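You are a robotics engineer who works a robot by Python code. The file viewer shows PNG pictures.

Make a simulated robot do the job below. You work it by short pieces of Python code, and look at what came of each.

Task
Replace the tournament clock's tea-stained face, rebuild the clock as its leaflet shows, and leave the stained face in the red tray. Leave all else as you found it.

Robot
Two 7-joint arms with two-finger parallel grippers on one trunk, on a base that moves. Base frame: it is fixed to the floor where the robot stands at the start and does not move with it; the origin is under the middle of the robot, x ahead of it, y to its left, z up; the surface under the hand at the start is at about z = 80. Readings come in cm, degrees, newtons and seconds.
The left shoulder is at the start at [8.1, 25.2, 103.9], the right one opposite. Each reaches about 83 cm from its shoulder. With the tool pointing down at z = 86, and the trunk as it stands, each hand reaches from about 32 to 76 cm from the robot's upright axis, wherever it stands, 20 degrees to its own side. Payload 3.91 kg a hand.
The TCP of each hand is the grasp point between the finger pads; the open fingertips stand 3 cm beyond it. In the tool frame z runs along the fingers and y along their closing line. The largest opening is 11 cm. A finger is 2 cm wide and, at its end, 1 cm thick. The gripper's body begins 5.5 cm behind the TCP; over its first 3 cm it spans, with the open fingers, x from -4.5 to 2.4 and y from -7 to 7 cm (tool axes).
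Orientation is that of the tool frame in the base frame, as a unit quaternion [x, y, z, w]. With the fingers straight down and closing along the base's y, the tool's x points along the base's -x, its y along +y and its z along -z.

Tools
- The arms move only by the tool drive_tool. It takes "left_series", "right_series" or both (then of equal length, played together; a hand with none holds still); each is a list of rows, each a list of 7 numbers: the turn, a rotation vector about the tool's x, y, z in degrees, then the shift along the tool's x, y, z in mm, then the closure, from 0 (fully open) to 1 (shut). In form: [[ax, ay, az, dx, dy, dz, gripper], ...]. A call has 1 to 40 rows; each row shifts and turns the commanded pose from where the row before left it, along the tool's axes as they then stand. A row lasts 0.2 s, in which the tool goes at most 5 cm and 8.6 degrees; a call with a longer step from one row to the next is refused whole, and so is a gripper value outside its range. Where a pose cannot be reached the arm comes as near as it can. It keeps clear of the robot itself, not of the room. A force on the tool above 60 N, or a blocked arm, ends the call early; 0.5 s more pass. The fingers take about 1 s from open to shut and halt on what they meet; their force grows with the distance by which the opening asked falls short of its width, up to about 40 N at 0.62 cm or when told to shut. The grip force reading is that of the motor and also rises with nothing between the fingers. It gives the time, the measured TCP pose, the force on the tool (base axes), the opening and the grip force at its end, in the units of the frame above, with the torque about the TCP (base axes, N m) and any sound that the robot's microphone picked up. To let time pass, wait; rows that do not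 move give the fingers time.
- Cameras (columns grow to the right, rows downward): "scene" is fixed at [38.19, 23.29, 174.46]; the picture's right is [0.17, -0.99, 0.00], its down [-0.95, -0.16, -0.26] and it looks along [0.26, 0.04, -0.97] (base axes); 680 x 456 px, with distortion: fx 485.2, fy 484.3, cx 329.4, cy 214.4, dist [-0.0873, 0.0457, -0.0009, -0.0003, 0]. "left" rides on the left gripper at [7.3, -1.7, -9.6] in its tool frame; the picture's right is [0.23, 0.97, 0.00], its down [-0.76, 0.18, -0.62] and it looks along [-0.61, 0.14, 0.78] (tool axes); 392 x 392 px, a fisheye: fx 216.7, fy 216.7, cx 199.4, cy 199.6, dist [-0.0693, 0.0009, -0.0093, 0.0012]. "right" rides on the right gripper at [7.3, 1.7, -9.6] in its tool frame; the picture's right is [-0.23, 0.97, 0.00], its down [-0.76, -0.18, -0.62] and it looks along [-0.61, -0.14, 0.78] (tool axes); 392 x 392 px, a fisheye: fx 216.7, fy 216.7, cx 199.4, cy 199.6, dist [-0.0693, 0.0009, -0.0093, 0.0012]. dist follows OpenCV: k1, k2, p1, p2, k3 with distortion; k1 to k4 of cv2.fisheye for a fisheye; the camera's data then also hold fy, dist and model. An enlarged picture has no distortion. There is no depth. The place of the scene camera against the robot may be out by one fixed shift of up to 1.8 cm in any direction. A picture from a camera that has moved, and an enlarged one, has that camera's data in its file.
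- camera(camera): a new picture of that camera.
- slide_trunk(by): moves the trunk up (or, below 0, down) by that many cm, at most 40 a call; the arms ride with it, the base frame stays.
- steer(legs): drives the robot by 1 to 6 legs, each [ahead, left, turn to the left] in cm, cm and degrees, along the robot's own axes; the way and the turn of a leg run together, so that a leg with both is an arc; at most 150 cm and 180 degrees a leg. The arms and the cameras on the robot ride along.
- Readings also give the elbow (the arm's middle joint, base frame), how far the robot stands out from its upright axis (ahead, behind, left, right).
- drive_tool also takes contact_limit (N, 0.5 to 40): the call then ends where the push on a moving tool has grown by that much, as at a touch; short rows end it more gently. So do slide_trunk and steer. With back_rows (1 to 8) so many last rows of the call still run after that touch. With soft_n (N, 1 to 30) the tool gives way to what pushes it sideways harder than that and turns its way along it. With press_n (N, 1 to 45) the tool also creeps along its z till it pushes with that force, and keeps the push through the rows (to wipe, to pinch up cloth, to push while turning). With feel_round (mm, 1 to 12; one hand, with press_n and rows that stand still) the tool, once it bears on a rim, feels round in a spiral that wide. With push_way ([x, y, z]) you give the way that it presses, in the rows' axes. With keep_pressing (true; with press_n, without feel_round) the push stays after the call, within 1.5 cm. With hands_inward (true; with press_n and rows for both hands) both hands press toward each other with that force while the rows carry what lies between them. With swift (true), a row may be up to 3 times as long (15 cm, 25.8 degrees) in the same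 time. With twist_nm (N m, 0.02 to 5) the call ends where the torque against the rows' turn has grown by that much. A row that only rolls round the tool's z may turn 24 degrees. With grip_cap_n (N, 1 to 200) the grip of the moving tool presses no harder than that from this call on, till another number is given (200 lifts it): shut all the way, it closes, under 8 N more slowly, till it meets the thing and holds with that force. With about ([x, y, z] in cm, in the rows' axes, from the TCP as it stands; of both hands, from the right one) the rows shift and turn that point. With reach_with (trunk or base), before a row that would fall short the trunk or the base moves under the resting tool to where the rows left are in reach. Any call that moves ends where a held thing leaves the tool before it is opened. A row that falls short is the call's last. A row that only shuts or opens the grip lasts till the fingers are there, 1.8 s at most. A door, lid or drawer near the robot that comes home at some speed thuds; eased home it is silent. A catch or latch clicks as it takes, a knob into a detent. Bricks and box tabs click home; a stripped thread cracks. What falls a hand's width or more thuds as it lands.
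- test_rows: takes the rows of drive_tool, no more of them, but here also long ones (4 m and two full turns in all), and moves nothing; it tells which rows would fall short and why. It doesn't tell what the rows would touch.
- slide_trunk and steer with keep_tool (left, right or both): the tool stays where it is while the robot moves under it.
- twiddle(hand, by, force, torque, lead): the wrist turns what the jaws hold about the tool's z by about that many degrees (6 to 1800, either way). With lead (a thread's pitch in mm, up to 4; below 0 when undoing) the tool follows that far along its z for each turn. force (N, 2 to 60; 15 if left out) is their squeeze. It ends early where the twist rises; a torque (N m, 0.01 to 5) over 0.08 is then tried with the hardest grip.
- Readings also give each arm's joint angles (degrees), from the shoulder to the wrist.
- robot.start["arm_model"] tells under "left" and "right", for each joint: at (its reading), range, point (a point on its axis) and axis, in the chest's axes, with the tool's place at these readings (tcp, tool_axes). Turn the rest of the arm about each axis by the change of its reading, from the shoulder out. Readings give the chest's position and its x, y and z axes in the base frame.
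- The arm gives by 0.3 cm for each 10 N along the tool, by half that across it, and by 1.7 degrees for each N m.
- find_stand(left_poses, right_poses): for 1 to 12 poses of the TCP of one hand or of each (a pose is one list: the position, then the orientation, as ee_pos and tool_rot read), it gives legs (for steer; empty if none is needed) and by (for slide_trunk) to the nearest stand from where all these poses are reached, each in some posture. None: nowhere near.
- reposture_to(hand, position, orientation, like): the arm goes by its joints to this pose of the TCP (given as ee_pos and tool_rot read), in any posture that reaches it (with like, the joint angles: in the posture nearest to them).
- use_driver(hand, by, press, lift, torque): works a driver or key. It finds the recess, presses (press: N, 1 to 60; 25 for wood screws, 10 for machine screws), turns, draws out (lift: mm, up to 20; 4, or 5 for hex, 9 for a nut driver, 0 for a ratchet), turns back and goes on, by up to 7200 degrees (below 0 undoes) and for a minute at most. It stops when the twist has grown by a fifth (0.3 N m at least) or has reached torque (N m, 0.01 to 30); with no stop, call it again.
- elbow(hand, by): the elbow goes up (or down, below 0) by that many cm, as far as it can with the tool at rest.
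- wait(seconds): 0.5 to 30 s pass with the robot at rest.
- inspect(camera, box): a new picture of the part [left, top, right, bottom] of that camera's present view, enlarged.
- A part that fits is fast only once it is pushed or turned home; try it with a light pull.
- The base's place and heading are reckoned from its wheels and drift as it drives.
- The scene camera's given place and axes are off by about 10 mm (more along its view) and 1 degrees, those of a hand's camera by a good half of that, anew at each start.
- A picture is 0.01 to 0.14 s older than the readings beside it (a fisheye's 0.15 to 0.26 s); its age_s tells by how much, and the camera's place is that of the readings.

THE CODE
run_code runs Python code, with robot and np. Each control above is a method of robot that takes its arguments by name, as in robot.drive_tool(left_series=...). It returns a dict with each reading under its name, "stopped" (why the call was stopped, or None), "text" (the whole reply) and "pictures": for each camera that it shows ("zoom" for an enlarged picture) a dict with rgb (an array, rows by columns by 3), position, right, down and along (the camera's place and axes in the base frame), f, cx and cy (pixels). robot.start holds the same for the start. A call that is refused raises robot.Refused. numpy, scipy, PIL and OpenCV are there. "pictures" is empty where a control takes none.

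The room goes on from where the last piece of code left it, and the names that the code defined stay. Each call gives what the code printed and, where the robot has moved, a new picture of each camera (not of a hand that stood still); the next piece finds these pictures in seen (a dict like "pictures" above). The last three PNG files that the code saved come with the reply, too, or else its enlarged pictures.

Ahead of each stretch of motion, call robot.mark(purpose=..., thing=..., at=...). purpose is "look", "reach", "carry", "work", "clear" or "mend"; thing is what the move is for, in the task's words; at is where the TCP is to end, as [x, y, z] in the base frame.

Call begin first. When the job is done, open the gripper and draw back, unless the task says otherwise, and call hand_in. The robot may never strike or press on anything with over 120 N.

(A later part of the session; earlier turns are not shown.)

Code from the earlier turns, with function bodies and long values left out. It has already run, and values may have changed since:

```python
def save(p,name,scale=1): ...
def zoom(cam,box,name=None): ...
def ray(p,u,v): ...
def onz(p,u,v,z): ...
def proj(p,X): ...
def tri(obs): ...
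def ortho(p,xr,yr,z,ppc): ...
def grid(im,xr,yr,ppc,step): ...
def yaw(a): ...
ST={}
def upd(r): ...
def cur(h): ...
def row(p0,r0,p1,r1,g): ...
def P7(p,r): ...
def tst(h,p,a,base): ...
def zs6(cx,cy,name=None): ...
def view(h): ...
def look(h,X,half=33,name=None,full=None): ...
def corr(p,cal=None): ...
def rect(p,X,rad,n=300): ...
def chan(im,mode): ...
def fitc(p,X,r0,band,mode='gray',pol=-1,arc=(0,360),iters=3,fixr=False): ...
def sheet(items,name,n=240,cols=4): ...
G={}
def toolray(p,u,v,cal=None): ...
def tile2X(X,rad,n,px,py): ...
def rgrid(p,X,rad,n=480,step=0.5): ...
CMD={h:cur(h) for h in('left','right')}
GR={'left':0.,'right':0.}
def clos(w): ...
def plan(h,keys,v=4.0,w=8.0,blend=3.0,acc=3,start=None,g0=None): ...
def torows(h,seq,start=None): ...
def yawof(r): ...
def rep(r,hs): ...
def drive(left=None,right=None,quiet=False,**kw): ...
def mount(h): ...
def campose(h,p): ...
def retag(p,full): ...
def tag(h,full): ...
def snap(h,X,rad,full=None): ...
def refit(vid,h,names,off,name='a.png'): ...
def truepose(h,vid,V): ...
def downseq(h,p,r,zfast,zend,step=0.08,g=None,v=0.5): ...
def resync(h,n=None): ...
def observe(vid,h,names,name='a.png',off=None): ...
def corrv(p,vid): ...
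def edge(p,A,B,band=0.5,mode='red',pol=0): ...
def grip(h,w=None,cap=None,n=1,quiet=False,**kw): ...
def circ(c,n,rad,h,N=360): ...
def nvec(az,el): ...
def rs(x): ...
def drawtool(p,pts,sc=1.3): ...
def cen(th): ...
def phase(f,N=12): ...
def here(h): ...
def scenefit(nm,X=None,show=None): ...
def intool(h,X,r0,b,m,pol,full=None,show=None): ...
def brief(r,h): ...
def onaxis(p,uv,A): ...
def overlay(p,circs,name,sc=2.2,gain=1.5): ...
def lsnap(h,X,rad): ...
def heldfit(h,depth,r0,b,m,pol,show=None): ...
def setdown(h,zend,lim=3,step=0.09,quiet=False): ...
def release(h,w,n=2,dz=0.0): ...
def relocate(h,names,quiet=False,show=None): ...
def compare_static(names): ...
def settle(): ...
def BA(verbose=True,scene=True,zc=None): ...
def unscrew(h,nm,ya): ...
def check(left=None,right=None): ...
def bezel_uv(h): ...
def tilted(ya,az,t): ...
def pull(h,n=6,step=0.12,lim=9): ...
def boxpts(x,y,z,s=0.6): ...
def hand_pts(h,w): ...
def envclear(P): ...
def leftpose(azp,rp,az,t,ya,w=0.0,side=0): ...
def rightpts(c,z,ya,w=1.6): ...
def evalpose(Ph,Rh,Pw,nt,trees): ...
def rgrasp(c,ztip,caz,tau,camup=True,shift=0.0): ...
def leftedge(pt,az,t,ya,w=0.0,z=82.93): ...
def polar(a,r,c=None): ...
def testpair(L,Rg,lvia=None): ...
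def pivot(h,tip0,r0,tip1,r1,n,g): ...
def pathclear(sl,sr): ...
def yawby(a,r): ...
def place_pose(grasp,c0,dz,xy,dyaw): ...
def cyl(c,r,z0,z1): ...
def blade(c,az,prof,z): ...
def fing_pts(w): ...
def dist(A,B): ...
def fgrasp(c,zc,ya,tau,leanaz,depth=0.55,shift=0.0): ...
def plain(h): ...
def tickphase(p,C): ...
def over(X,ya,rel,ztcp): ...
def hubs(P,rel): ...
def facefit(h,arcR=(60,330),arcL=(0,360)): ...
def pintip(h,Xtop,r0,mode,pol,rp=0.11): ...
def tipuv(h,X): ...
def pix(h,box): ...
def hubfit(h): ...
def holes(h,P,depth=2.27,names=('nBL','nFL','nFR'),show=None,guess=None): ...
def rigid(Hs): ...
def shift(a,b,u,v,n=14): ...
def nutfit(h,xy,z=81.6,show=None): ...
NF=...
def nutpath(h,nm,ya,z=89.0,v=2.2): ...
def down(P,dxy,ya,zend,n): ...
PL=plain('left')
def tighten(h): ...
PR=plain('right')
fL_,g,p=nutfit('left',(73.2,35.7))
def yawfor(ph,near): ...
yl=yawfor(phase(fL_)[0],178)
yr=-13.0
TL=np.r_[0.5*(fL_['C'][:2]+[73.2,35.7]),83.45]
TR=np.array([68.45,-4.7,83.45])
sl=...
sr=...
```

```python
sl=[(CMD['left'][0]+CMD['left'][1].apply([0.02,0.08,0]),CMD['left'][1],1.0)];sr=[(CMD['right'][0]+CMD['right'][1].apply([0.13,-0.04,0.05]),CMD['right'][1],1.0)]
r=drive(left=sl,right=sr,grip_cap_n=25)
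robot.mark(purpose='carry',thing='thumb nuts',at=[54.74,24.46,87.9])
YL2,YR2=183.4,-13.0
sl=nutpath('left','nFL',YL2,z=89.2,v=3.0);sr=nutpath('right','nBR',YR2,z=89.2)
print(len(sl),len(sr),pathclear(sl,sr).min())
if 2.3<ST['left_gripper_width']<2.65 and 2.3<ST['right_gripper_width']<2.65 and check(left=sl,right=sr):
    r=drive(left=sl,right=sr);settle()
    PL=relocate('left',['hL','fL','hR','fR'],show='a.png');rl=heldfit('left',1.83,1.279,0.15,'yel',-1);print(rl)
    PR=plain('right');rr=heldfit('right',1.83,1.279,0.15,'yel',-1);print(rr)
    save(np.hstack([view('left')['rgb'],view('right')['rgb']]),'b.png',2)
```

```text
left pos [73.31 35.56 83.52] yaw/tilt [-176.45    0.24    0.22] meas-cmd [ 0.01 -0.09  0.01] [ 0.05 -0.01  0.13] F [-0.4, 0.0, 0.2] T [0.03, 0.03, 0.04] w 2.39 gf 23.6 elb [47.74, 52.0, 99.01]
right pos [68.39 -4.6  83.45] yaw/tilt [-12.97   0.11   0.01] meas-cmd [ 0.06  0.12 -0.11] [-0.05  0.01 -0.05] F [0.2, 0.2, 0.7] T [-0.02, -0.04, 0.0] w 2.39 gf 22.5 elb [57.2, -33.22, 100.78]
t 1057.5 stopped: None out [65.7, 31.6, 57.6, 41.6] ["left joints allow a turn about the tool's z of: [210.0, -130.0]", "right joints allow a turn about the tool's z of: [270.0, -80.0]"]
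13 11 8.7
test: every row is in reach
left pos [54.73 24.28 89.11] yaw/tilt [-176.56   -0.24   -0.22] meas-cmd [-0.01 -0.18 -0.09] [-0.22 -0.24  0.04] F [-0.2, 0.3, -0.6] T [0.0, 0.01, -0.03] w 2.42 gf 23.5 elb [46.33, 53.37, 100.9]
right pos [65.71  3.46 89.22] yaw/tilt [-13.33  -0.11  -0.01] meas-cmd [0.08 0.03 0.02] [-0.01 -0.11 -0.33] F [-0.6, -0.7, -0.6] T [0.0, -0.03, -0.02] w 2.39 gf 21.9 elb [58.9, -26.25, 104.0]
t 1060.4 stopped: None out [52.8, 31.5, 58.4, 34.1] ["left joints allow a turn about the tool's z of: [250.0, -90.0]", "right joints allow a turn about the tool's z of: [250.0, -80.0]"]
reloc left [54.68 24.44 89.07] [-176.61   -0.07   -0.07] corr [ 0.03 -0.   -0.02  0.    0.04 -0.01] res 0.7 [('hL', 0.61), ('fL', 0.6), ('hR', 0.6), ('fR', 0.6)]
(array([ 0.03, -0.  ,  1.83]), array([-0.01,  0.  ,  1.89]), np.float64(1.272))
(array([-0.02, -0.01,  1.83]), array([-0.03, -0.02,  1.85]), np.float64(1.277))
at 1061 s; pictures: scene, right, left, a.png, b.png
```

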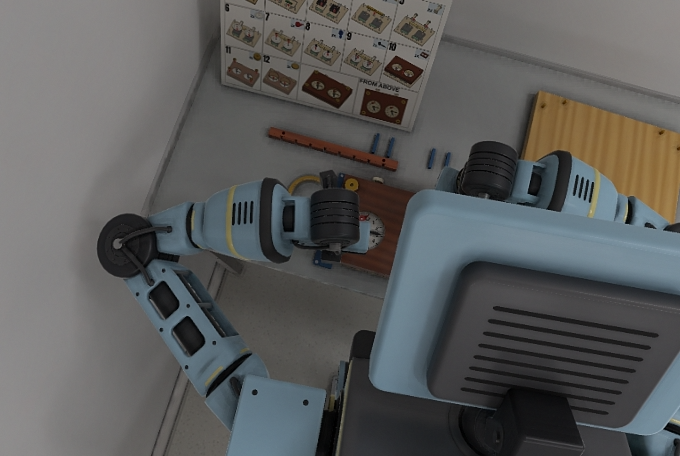

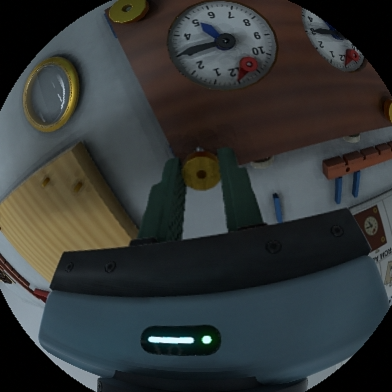

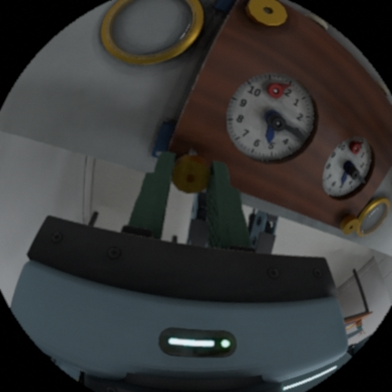

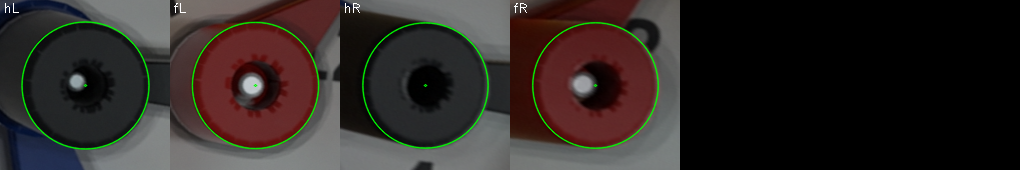

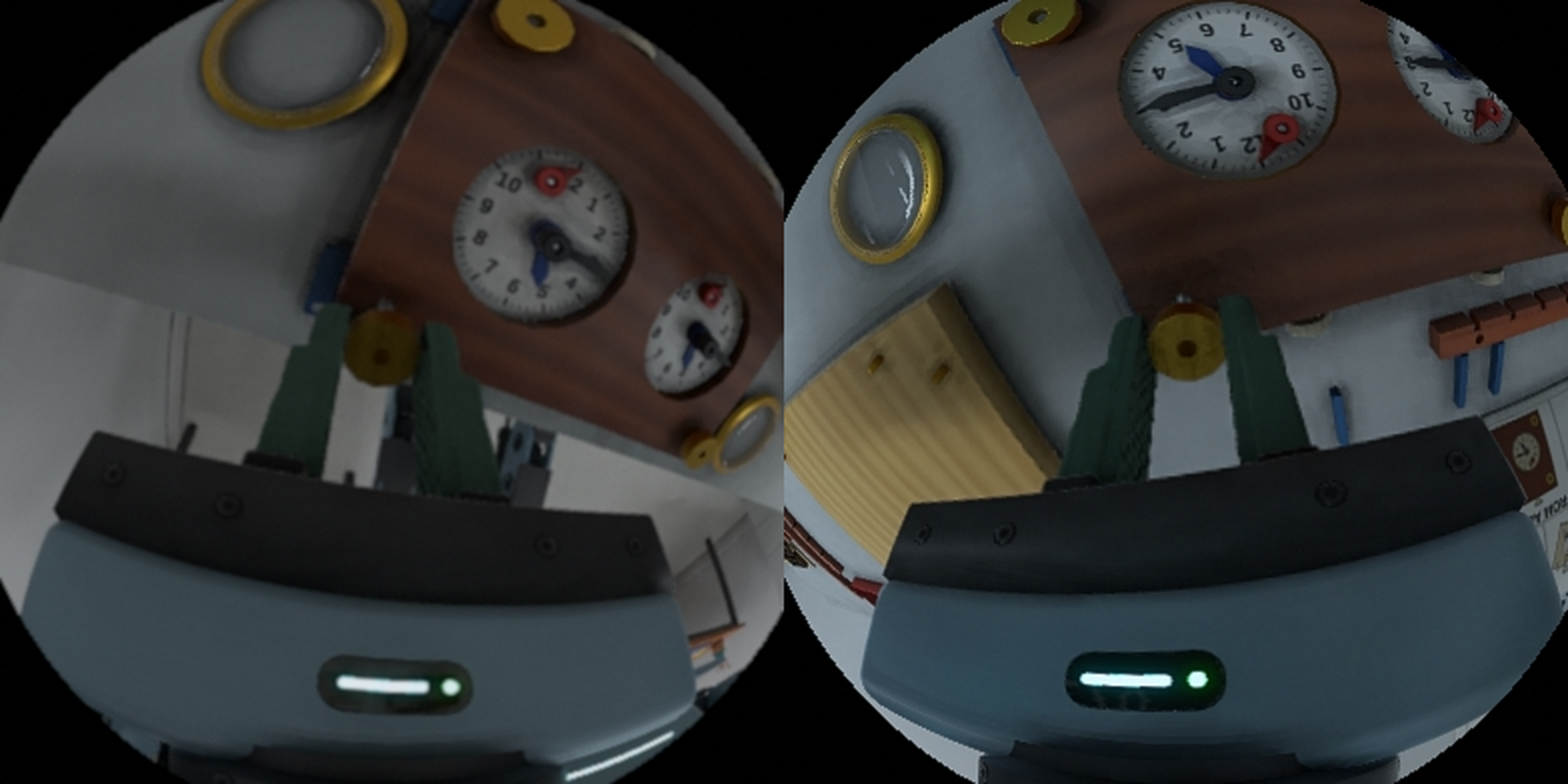

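```python
PR=relocate('right',['hR','fR','fL'])
print('left nut',hubs(PL,rl[1]+[0,0,1.5]),G['nFL'],'right nut',hubs(PR,rr[1]+[0,0,1.5]),G['nBR'])
ims=[]
for h,nm in(('left','nFL'),('right','nBR')):
    p=lsnap(h,np.r_[G[nm][:2],84.6],1.3);ims.append(overlay(p,[(np.r_[G[nm][:2],83.95],0.3,(0,255,0))],None,sc=560/392,gain=1.8))
save(np.hstack(ims),'c.png')
```

```text
reloc right [65.66  3.55 89.1 ] [-13.41  -0.02  -0.21] corr [-0.13 -0.02 -0.16 -0.08  0.05 -0.15] res 0.7 [('hR', 0.61), ('fR', 0.61), ('fL', 0.61)]
left nut [54.67 24.43 85.68] [54.74 24.46 85.57] right nut [65.68  3.51 85.75] [65.63  3.43 85.56]
at 1061 s; pictures: c.png
```

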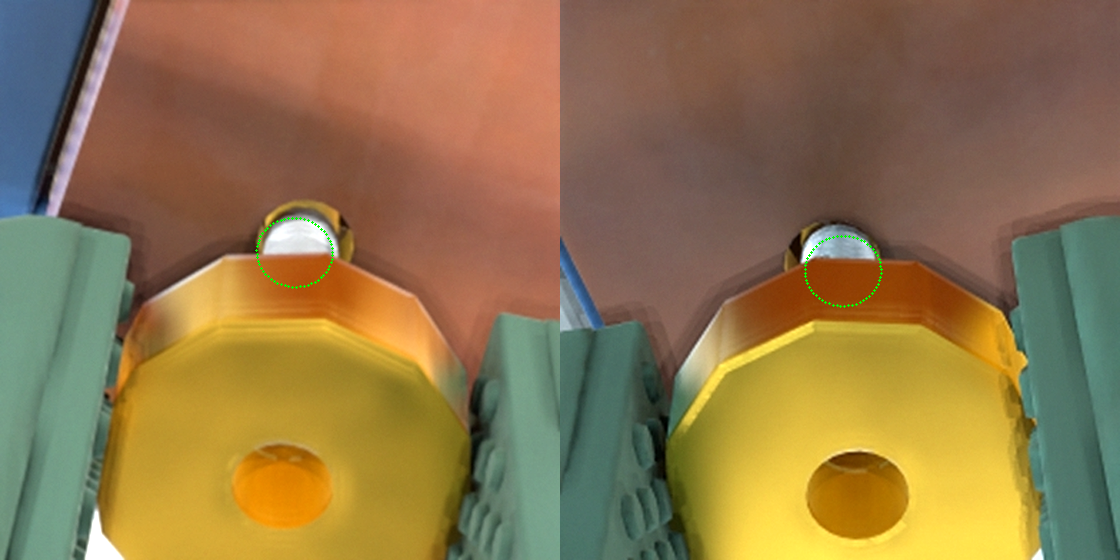

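```python
CMD['left']=PL;CMD['right']=PR
sl=down(PL,(0.05,0.0),YL2,87.72,11);sr=down(PR,(-0.04,-0.08),YR2,87.68,11)
r=drive(left=sl,right=sr,contact_limit=4);settle();print(ST['left_mean force'],ST['right_mean force'])
PL=relocate('left',['hL','fL','hR','fR']);PR=relocate('right',['hR','fR'])
rl=heldfit('left',1.83,1.279,0.15,'yel',-1);rr=heldfit('right',1.83,1.279,0.15,'yel',-1);print(rl,rr)
print('left nut top',hubs(PL,rl[1]),'right',hubs(PR,rr[1]))
ims=[lsnap('left',PL[0]-[0,0,1.9],1.8)['rgb'],lsnap('right',PR[0]-[0,0,1.9],1.8)['rgb']]
save(np.hstack(ims),'c.png',1.3)
```

```text
left pos [54.84 24.29 87.89] yaw/tilt [-176.56   -0.23   -0.11] meas-cmd [ 0.11 -0.15  0.17] [-0.11 -0.23  0.04] F [-0.1, -0.2, -3.2] T [-0.01, -0.02, 0.04] w 2.4 gf 23.4 elb [46.4, 53.37, 100.31]
right pos [65.74  3.52 87.89] yaw/tilt [-12.74   0.14  -0.22] meas-cmd [0.12 0.05 0.21] [-0.21  0.14  0.26] F [-2.8, -1.9, 0.2] T [-0.01, 0.06, 0.04] w 2.35 gf 23.0 elb [58.7, -26.11, 103.09]
t 1063.8 stopped: stopped in row 12 (right hand): the force on the tool changed by as much as was asked; the commanded pose now lies on the row's line, as far along as the tool got out [52.9, 31.5, 58.5, 34.1] ["left joints allow a turn about the tool's z of: [250.0, -90.0]", "right joints allow a turn about the tool's z of: [260.0, -80.0]", "stopped in row 12 (right hand): the force on the tool changed by as much as was asked; the commanded pose now lies on the row's line, as far along as the tool got"]
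[0.11, 0.19, -2.0] [-3.11, -1.33, -0.07]
reloc left [54.72 24.41 87.82] [-176.71   -0.12   -0.03] corr [ 0.15  0.01 -0.08  0.01  0.05 -0.14] res 1.5 [('hL', 0.61), ('fL', 0.61), ('hR', 0.58), ('fR', 0.61)]
reloc right [65.68  3.45 87.84] [-12.69   0.15  -0.2 ] corr [-0.02  0.   -0.06 -0.09  0.03 -0.03] res 0.9 [('hR', 0.61), ('fR', 0.61)]
(array([ 0.04, -0.01,  1.83]), array([ 0.01, -0.  ,  1.87]), np.float64(1.275)) (array([ 0.02, -0.01,  1.83]), array([-0.  , -0.02,  1.87]), np.float64(1.275))
left nut top [54.74 24.41 85.95] right [65.67  3.42 85.97]
at 1064 s; pictures: scene, right, left, c.png
```

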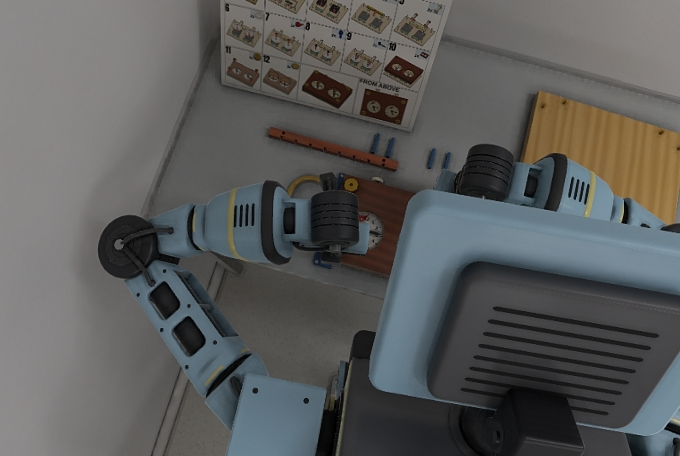

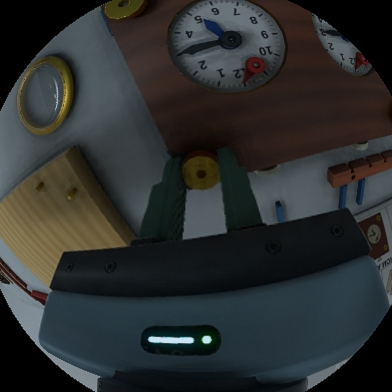

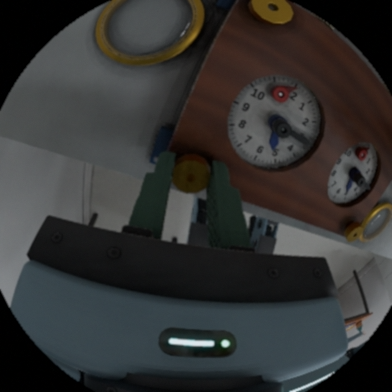

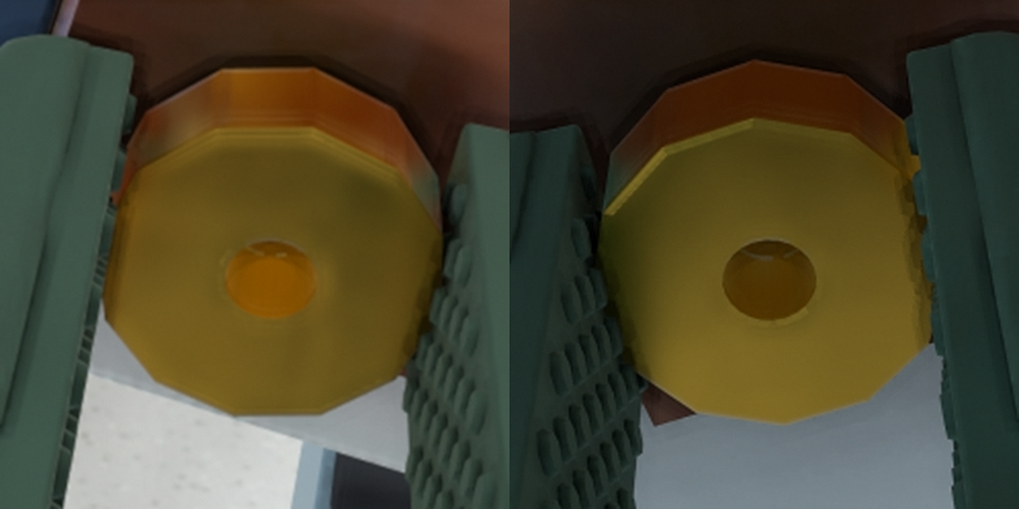

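```python
robot.mark(purpose='work',thing='back right thumb nut',at=[65.63,3.43,87.4])
r=tighten('right')
PR=plain('right');f,g,p=nutfit('right',G['nBR'][:2],85.57);print('TCP',PR[0],yawof(PR[1]))
sr=[(PR[0],PR[1],clos(3.9))]
print('clear',min(pathclear([(PL[0],yaw(a),clos(3.9))],sr).min() for a in range(-60,280,20)))
```

```text
right [65.65  3.47 87.38] [106.58   0.75  -0.44] F [0.2, 0.2, -0.7] T [-0.01, 0.03, 0.0] w 3.66 gf 0.0 elb [58.35, -25.1, 98.35] t 1130.5 None
['fingers rolled: 1320.0', 'strokes: 8']
right [65.71  3.4  87.37] [-0.92  0.46  0.  ] F [-0.2, -0.2, -0.3] T [0.0, 0.04, -0.03] w 3.72 gf 0.0 elb [58.85, -26.38, 101.75] t 1169.1 it turns too hard, or the strokes slip, at about 0.64 N m
['fingers rolled: 228.0', 'strokes: 5', 'stopped: it turns too hard, or the strokes slip, at about 0.64 N m']
right nut [65.69  3.44 85.57] 1.279 0.009 bore [65.7   3.44] 0.34 phase (20.5, 0.0093)
TCP [65.75  3.46 87.32] [-0.62  0.48  0.15]
clear 6.3
at 1170 s; pictures: scene, right, 1198_zoom.png
```

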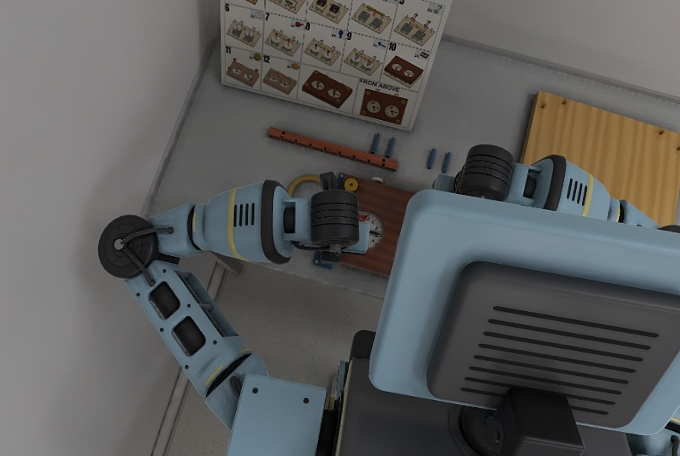

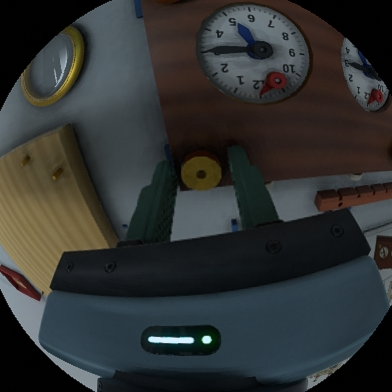

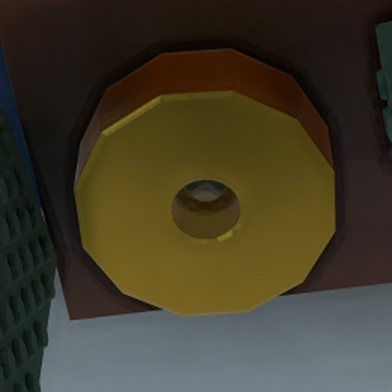

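```python
robot.mark(purpose='work',thing='front left thumb nut',at=[54.74,24.46,87.4])
r=upd(robot.twiddle(hand='left',by=1800,force=20,lead=1.0));brief(r,'left');print('heard' in r['text'])
if not r['stopped'] and ST['left_elbow'][2]>91:
    r=upd(robot.twiddle(hand='left',by=1800,force=20,lead=1.0));brief(r,'left');print('heard' in r['text'])
    settle();PL=plain('left');f,g,p=nutfit('left',G['nFL'][:2],85.57);print('TCP',PL[0],yawof(PL[1]))
```

```text
left [54.82 24.3  87.63] [-47.18  -0.16  -0.2 ] F [-0.3, 0.3, 0.3] T [0.02, -0.03, 0.02] w 3.78 gf 0.1 elb [46.33, 51.01, 93.55] t 1236.6 None
['fingers rolled: 1310.0', 'strokes: 8']
False
left [55.03 24.46 87.45] [165.3   -0.24   0.08] F [0.1, -0.5, -0.3] T [-0.01, -0.01, -0.02] w 3.73 gf 0.0 elb [46.33, 50.99, 93.13] t 1275.0 it turns too hard, or the strokes slip, at about 0.63 N m
['fingers rolled: 267.0', 'strokes: 5', 'stopped: it turns too hard, or the strokes slip, at about 0.63 N m']
False
left nut [54.91 24.51 85.57] 1.277 0.011 bore [54.89 24.51] 0.341 phase (22.7, 0.0088)
TCP [54.92 24.5  87.48] [165.25  -0.22   0.11]
at 1276 s; pictures: scene, left, 1204_zoom.png
```

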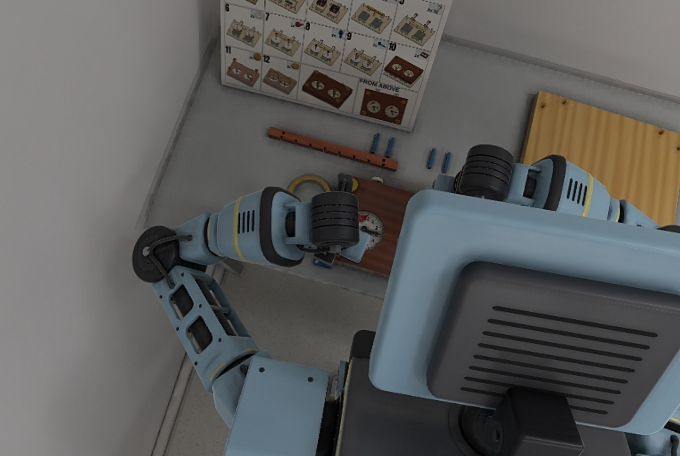

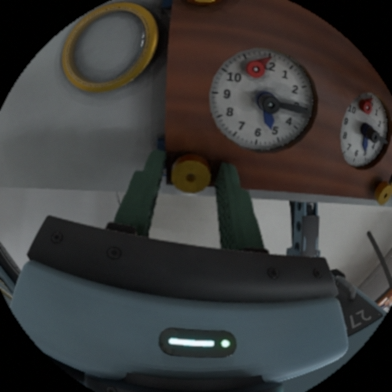

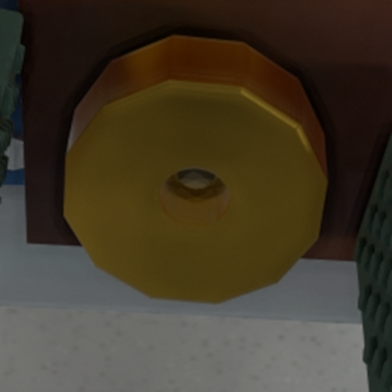

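```python
CMD['left']=PL;CMD['right']=PR;GR['left']=clos(3.75);GR['right']=clos(3.75)
def bzfit(h,xy,z=80.92,arc=(0,360)):
    X=np.r_[xy,z];p=lsnap(h,X,5.0);f=fitc(p,X,4.44,0.4,'yel',-1,arc=arc);f=fitc(p,f['C'],4.44,0.2,'yel',-1,arc=arc)
    print(h,'bezel',f['C'],round(f['r'],3),round(f['rms'],3));return f,p
fl,p1=bzfit('left',(65.1,31.2));fr,p2=bzfit('right',(52.6,-8.0))
save(np.hstack([overlay(p1,[(fl['C'],fl['r'],(0,255,0))],None,sc=700/392,gain=1.5),overlay(p2,[(fr['C'],fr['r'],(0,255,0))],None,sc=700/392,gain=1.5)]),'c.png')
z=zs6(250,80);z=zoom('scene',[222,50,312,110],'b.png')
```

```text
left bezel [65.22 31.15 80.92] 4.398 0.01
right bezel [52.58 -7.94 80.92] 4.39 0.011
at 1276 s; pictures: c.png, b.png
```

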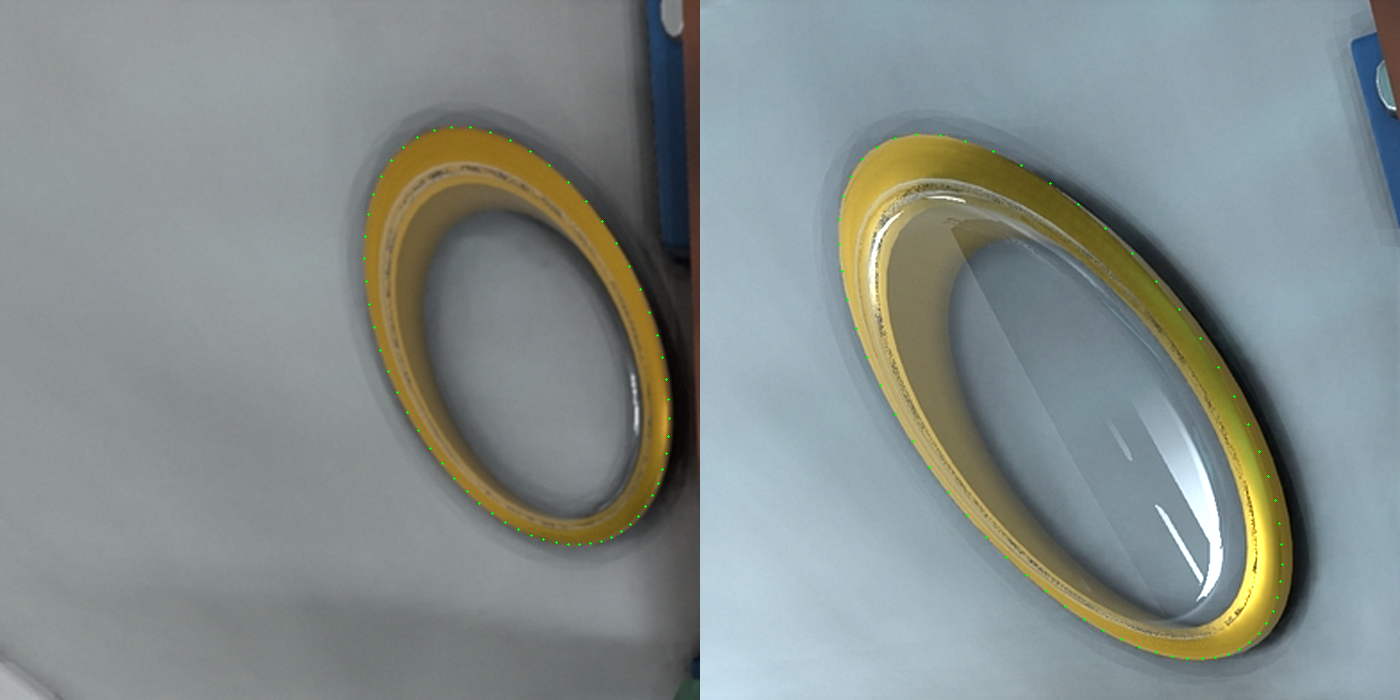

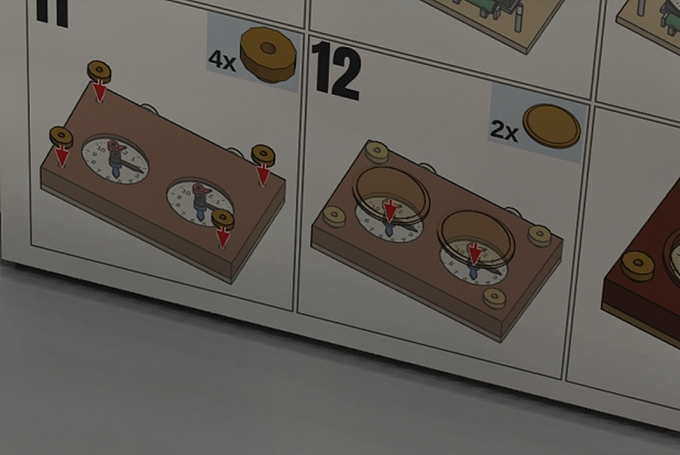

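```python
robot.mark(purpose='reach',thing='bezels',at=[52.6,-7.97,83.45])
TL=np.array([65.18,31.18,83.47]);TR=np.array([52.6,-7.97,83.47])
sl=plan('left',[(np.r_[PL[0][:2],91.0],None,None),(np.r_[TL[:2],90.0],yaw(86),clos(10.0)),(TL,yaw(84.4),None)],v=2.6,blend=[1.7,2.5])
sr=plan('right',[(np.r_[PR[0][:2],91.0],None,None),(np.r_[TR[:2],90.0],yaw(-20.6),clos(10.0)),(TR,yaw(-20.6),None)],v=2.4,blend=[1.7,3.0])
print(len(sl),len(sr),pathclear(sl,sr).min())
if check(left=sl,right=sr):
    r=drive(left=sl,right=sr);settle()
    ims=[]
    for h,xy in(('left',TL[:2]),('right',TR[:2])):
        P=plain(h);CMD[h]=P;f,p=bzfit(h,xy);print(h,P[0],yawof(P[1]),'rel',P[1].inv().apply(f['C']-P[0]),bezel_uv(h))
        ims.append(overlay(p,[(f['C'],f['r'],(0,255,0))],None,sc=700/392))
    save(np.hstack(ims),'c.png')
```

```text
16 14 8.9
test: every row is in reach
left pos [65.02 31.14 83.42] yaw/tilt [84.49  0.17 -0.15] meas-cmd [-0.16 -0.04 -0.05] [-0.15  0.17  0.09] F [0.4, 0.0, -0.3] T [0.01, 0.02, 0.02] w 10.03 gf 0.1 elb [44.76, 54.11, 99.29]
right pos [52.48 -7.95 83.67] yaw/tilt [-20.73  -0.25   0.07] meas-cmd [-0.12  0.02  0.2 ] [ 0.07 -0.25 -0.13] F [0.4, 0.6, -0.6] T [-0.02, -0.02, -0.01] w 10.0 gf 0.1 elb [55.0, -38.43, 100.49]
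t 1279.1 stopped: None out [53.9, 31.5, 59.6, 46.8] ["left joints allow a turn about the tool's z of: [130.0, -210.0]", "right joints allow a turn about the tool's z of: [230.0, -110.0]"]
left bezel [65.06 30.98 80.92] 4.4 0.006
left [64.99 31.17 83.47] [84.44  0.08 -0.23] rel [ 0.17 -0.1   2.55] (array([ 0.15, -0.09,  2.6 ]), np.float64(4.417), 0.005)
right bezel [52.54 -7.99 80.92] 4.416 0.006
right [52.48 -7.95 83.59] [-20.6   -0.14   0.03] rel [-0.05 -0.01  2.67] (array([-0.02, -0.01,  2.6 ]), np.float64(4.393), 0.004)
at 1280 s; pictures: scene, right, left, c.png
```

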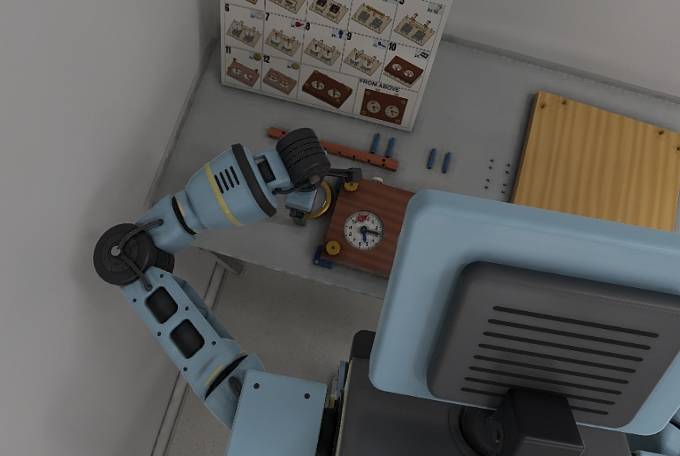

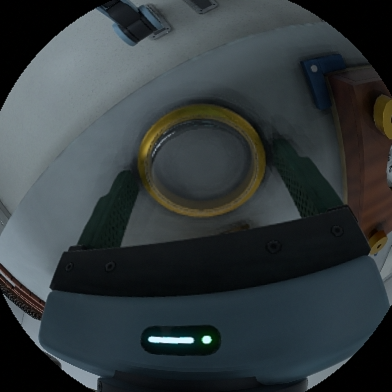

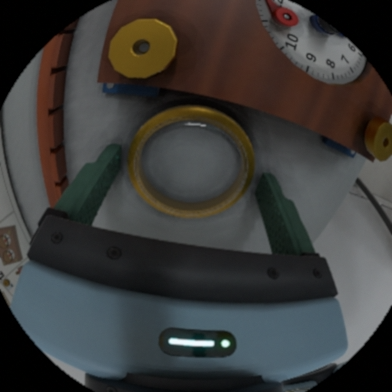

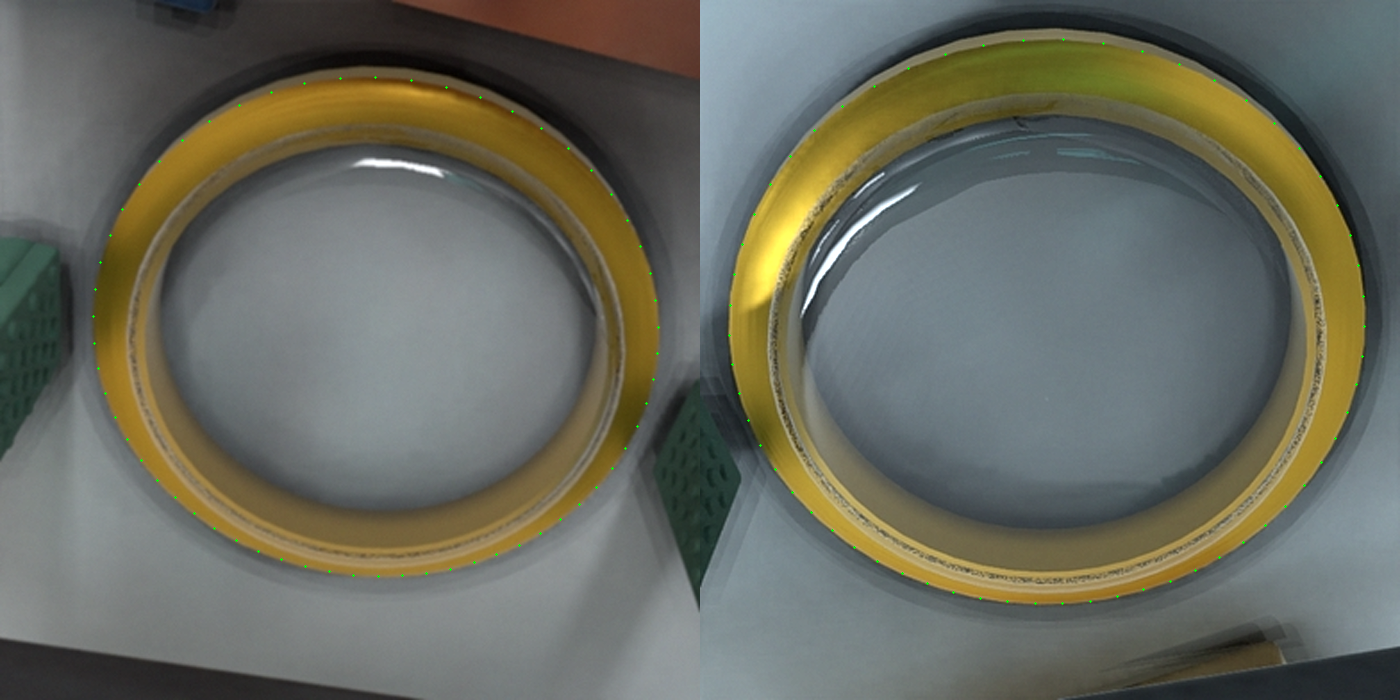

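```python
sl=[(CMD['left'][0]+CMD['left'][1].apply([0.12,-0.07,0.05]),CMD['left'][1],clos(10.0)),(CMD['left'][0]+CMD['left'][1].apply([0.12,-0.07,0.05]),CMD['left'][1],1.0)]
sr=[(CMD['right'][0]+CMD['right'][1].apply([-0.03,0,0.13]),CMD['right'][1],clos(10.0)),(CMD['right'][0]+CMD['right'][1].apply([-0.03,0,0.13]),CMD['right'][1],1.0)]
r=drive(left=sl,right=sr,grip_cap_n=12);settle()
BZ={h:bezel_uv(h) for h in('left','right')};print(BZ)
ims=[]
for h in('left','right'):
    P=plain(h);print(P[0]);p=lsnap(h,P[0]-[0,0,2.6],5.0);ims.append(p['rgb'])
save(np.hstack(ims),'c.png',2)
```

```text
left pos [65.15 31.06 83.34] yaw/tilt [84.49  0.17 -0.15] meas-cmd [ 0.11  0.02 -0.08] [0.07 0.09 0.05] F [0.0, -1.0, 0.3] T [0.01, 0.0, -0.02] w 8.74 gf 9.8 elb [44.87, 54.29, 99.43]
right pos [52.55 -7.91 83.47] yaw/tilt [-20.62  -0.25   0.07] meas-cmd [0.04 0.06 0.01] [ 0.04 -0.1  -0.02] F [0.4, 0.0, 0.9] T [0.04, 0.0, -0.03] w 8.77 gf 10.3 elb [55.11, -38.59, 100.19]
t 1281.1 stopped: None out [53.5, 31.5, 59.5, 46.8] ["left joints allow a turn about the tool's z of: [130.0, -210.0]", "right joints allow a turn about the tool's z of: [230.0, -110.0]"]
{'left': (array([-0.1,  0. ,  2.6]), np.float64(4.457), 0.004), 'right': (array([-0.08, -0.01,  2.6 ]), np.float64(4.434), 0.007)}
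[65.12 31.06 83.34]
[52.53 -7.88 83.48]
at 1282 s; pictures: scene, right, left, c.png
```

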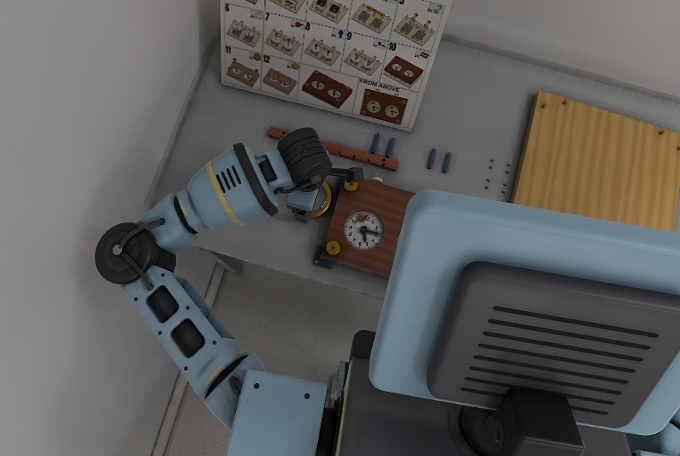

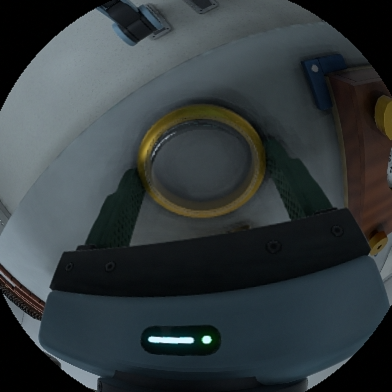

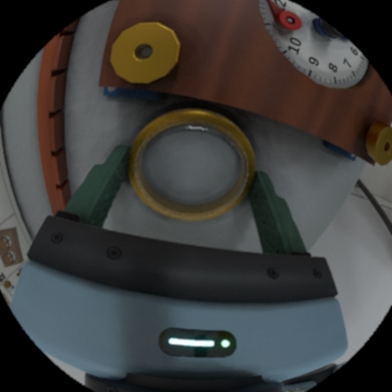

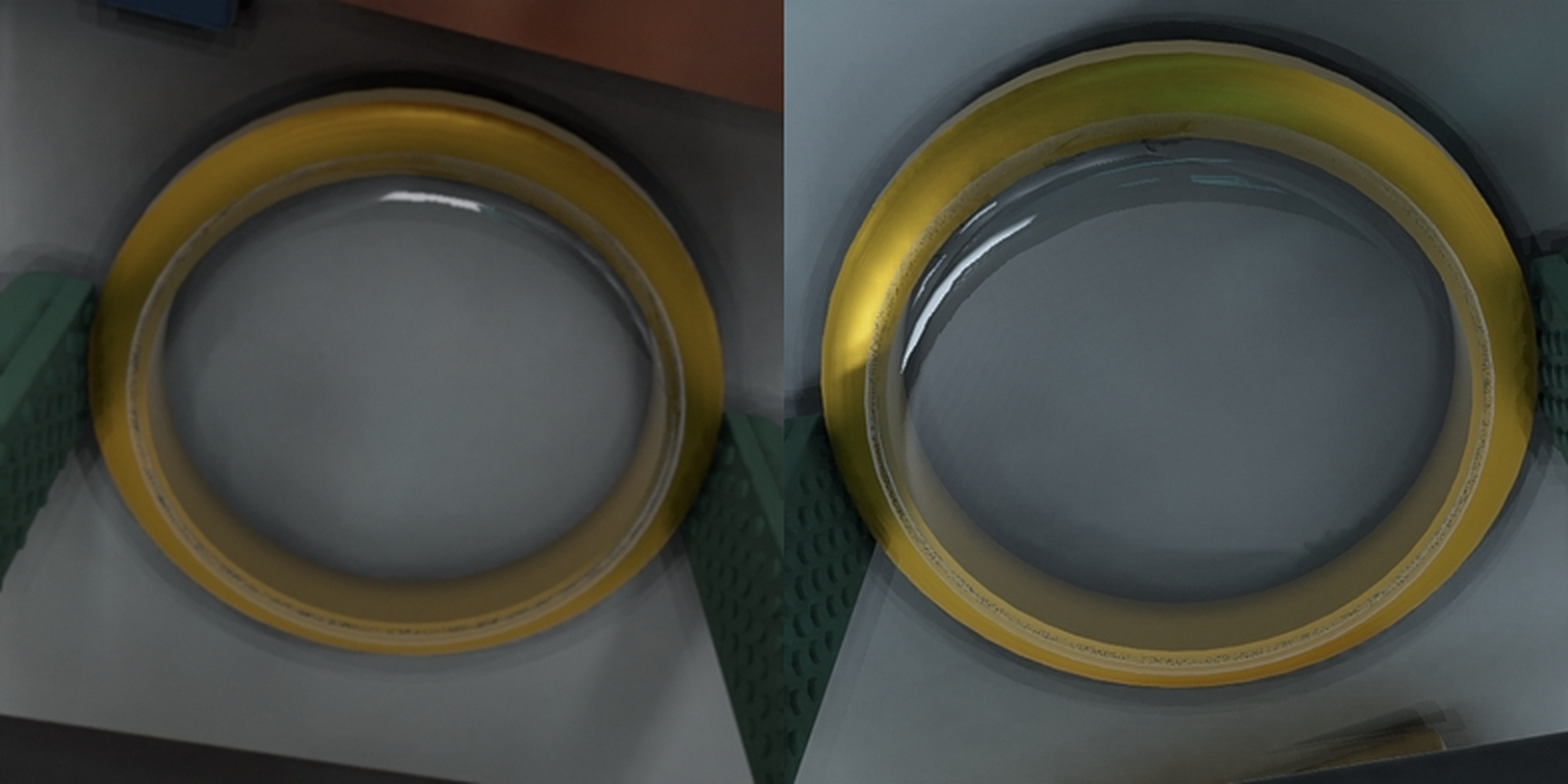

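```python
CMD['right']=plain('right');CMD['left']=plain('left')
robot.mark(purpose='carry',thing='right bezel',at=[58.5,8.87,86.95])
p0=CMD['right'][0];YB=-15.0
sq=plan('right',[(np.r_[p0[:2],90.5],None,None),(np.array([58.45,8.6,90.2]),yaw(YB),None),(np.array([58.45,8.87,88.1]),yaw(YB),None)],v=2.0,blend=[2.2,1.6],acc=3)
print(pathclear([(CMD['left'][0],CMD['left'][1],clos(8.8))],[(a,b,clos(8.8)) for a,b,c in sq]).min())
if check(right=sq):
    r=drive(right=sq);settle()
    print(bezel_uv('right'))
    P=relocate('right',['hL','fL','nFR'],show='a.png')
    p=lsnap('right',np.r_[58.5,8.87,84.8],5.4);save(np.clip(p['rgb']*1.5,0,255).astype(np.uint8),'c.png',2.2)
```

```text
6.7
test: every row is in reach
right pos [58.47  8.71 87.78] yaw/tilt [-15.29   0.13  -0.1 ] meas-cmd [ 0.02 -0.16 -0.32] [-0.1   0.13 -0.29] F [0.3, 0.2, -1.5] T [0.03, 0.0, 0.02] w 8.77 gf 10.0 elb [59.06, -22.01, 103.69]
t 1285.2 stopped: None out [53.5, 31.6, 59.5, 31.3] ["right joints allow a turn about the tool's z of: [240.0, -100.0]"]
(array([-0.06, -0.02,  2.6 ]), np.float64(4.429), 0.008)
reloc right [58.48  8.77 87.7 ] [-15.39   0.17  -0.12] corr [-0.03 -0.   -0.13 -0.01  0.1  -0.13] res 0.4 [('hL', 0.62), ('fL', 0.62), ('nFR', 1.24)]
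at 1286 s; pictures: scene, right, a.png, c.png
```

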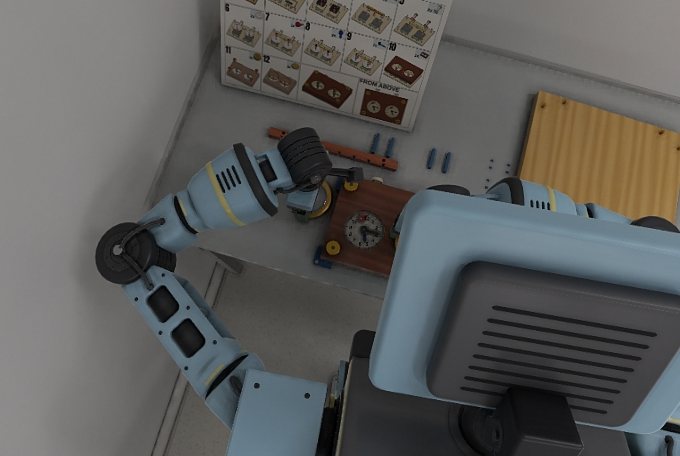

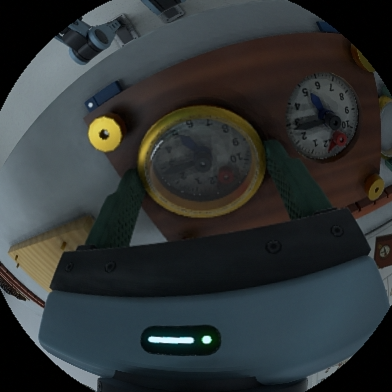

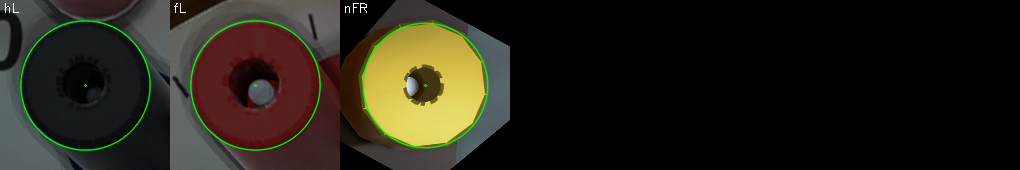

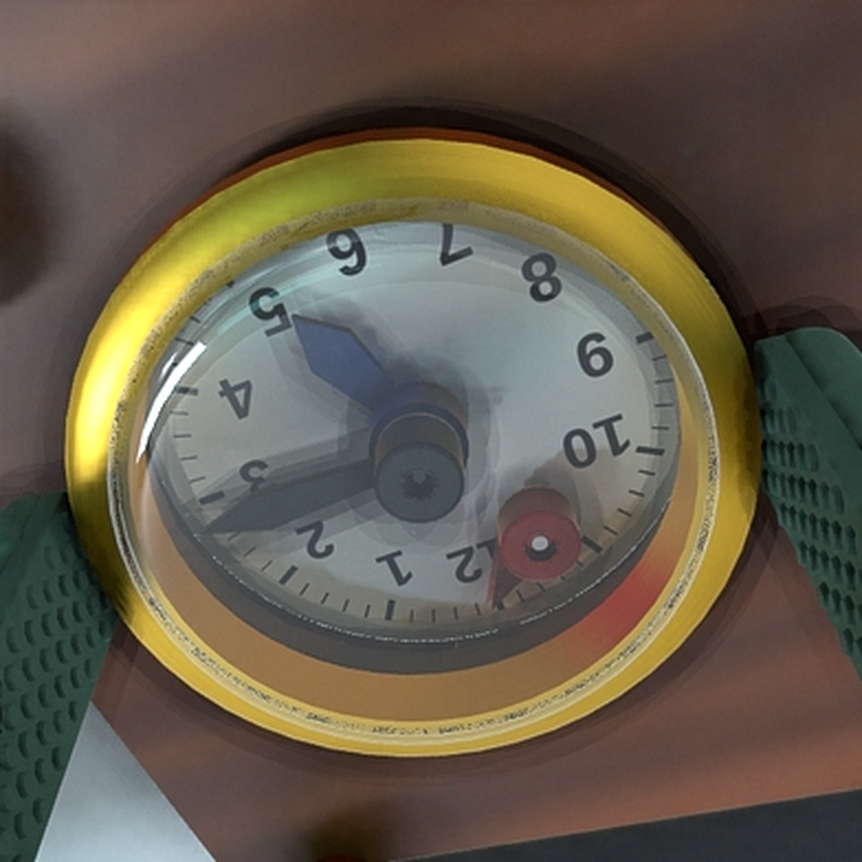

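```python
X=np.r_[G['bzL'][:2],83.95];p=lsnap('right',X,4.6)
f=fitc(p,X,3.85,0.2,'red',1,arc=(150,310),fixr=True);f2=fitc(p,X,3.85,0.2,'red',1,arc=(130,330));print(f['C'],f['rms'],f2['C'],f2['r'],f2['rms'],G['bzL'])
q=lsnap('right',G['hR']-[0,0,.5],2.6);a=fitc(q,G['hR'],0.6,0.12,'gray',0);b=fitc(q,G['fR'],0.6,0.12,'red',-1);print(a['C'],a['r'],b['C'],b['r'])
print('bezel',hubs(P,np.array([-0.04,-0.015,2.56])))
save(overlay(p,[(f['C'],3.85,(0,255,0))],None,sc=2.2,gain=1.5),'c.png')
```

```text
[59.46 19.15 83.95] 0.02270512359156096 [59.47 19.15 83.95] 3.845426091843289 0.02392252445677534 [59.49 19.26 84.36]
[58.49  8.86 84.7 ] 0.6062104006639338 [60.75  9.7  83.77] 0.5989534461949676
bezel [58.51  8.74 85.14]
at 1286 s; pictures: c.png
```

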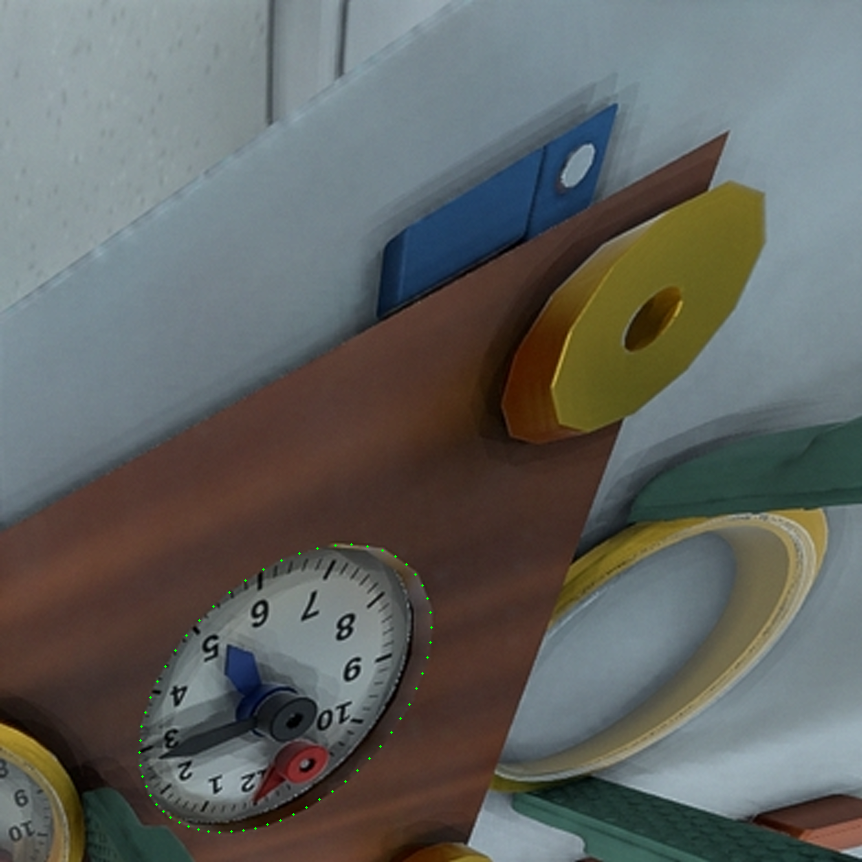

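```python
CMD['right']=P
robot.mark(purpose='work',thing='right bezel',at=[58.45,8.8,86.9])
p1=P[0]+[-0.025,0.025,-0.08];rt=yaw(yawof(P[1])[0])
sq=[(p1,rt,1.0)]+[(np.r_[p1[:2],z],rt,1.0) for z in np.linspace(p1[2],86.45,13)[1:]]
r=drive(right=sq,contact_limit=12);settle();print(ST['right_mean force'],ST['right_torque'])
print(bezel_uv('right'))
P=relocate('right',['hL','fL','nFR'])
p=lsnap('right',np.r_[58.5,8.87,84.4],5.4);save(np.clip(p['rgb']*1.5,0,255).astype(np.uint8),'c.png',2.2)
```

```text
right pos [58.54  8.77 87.04] yaw/tilt [-15.4    0.11   0.02] meas-cmd [ 0.08 -0.03  0.59] [ 0.02  0.11 -0.02] F [1.4, -0.2, 8.1] T [-0.01, -0.03, 0.06] w 8.77 gf 10.1 elb [58.93, -21.93, 103.07]
t 1288.7 stopped: None out [53.4, 31.6, 59.5, 31.3] ["right joints allow a turn about the tool's z of: [240.0, -100.0]", 'heard: snap']
[0.01, -0.62, 6.96] [0.0, 0.03, 0.02]
(array([-0.08, -0.01,  2.6 ]), np.float64(4.444), 0.004)
bad fit nFR 0.021084365192374555
reloc right [58.45  8.75 86.95] [-15.19   0.1    0.09] corr [-0.01  0.01  0.1  -0.08 -0.09  0.03] res 0.3 [('hL', 0.62), ('fL', 0.62)]
at 1289 s; pictures: scene, right, c.png
```

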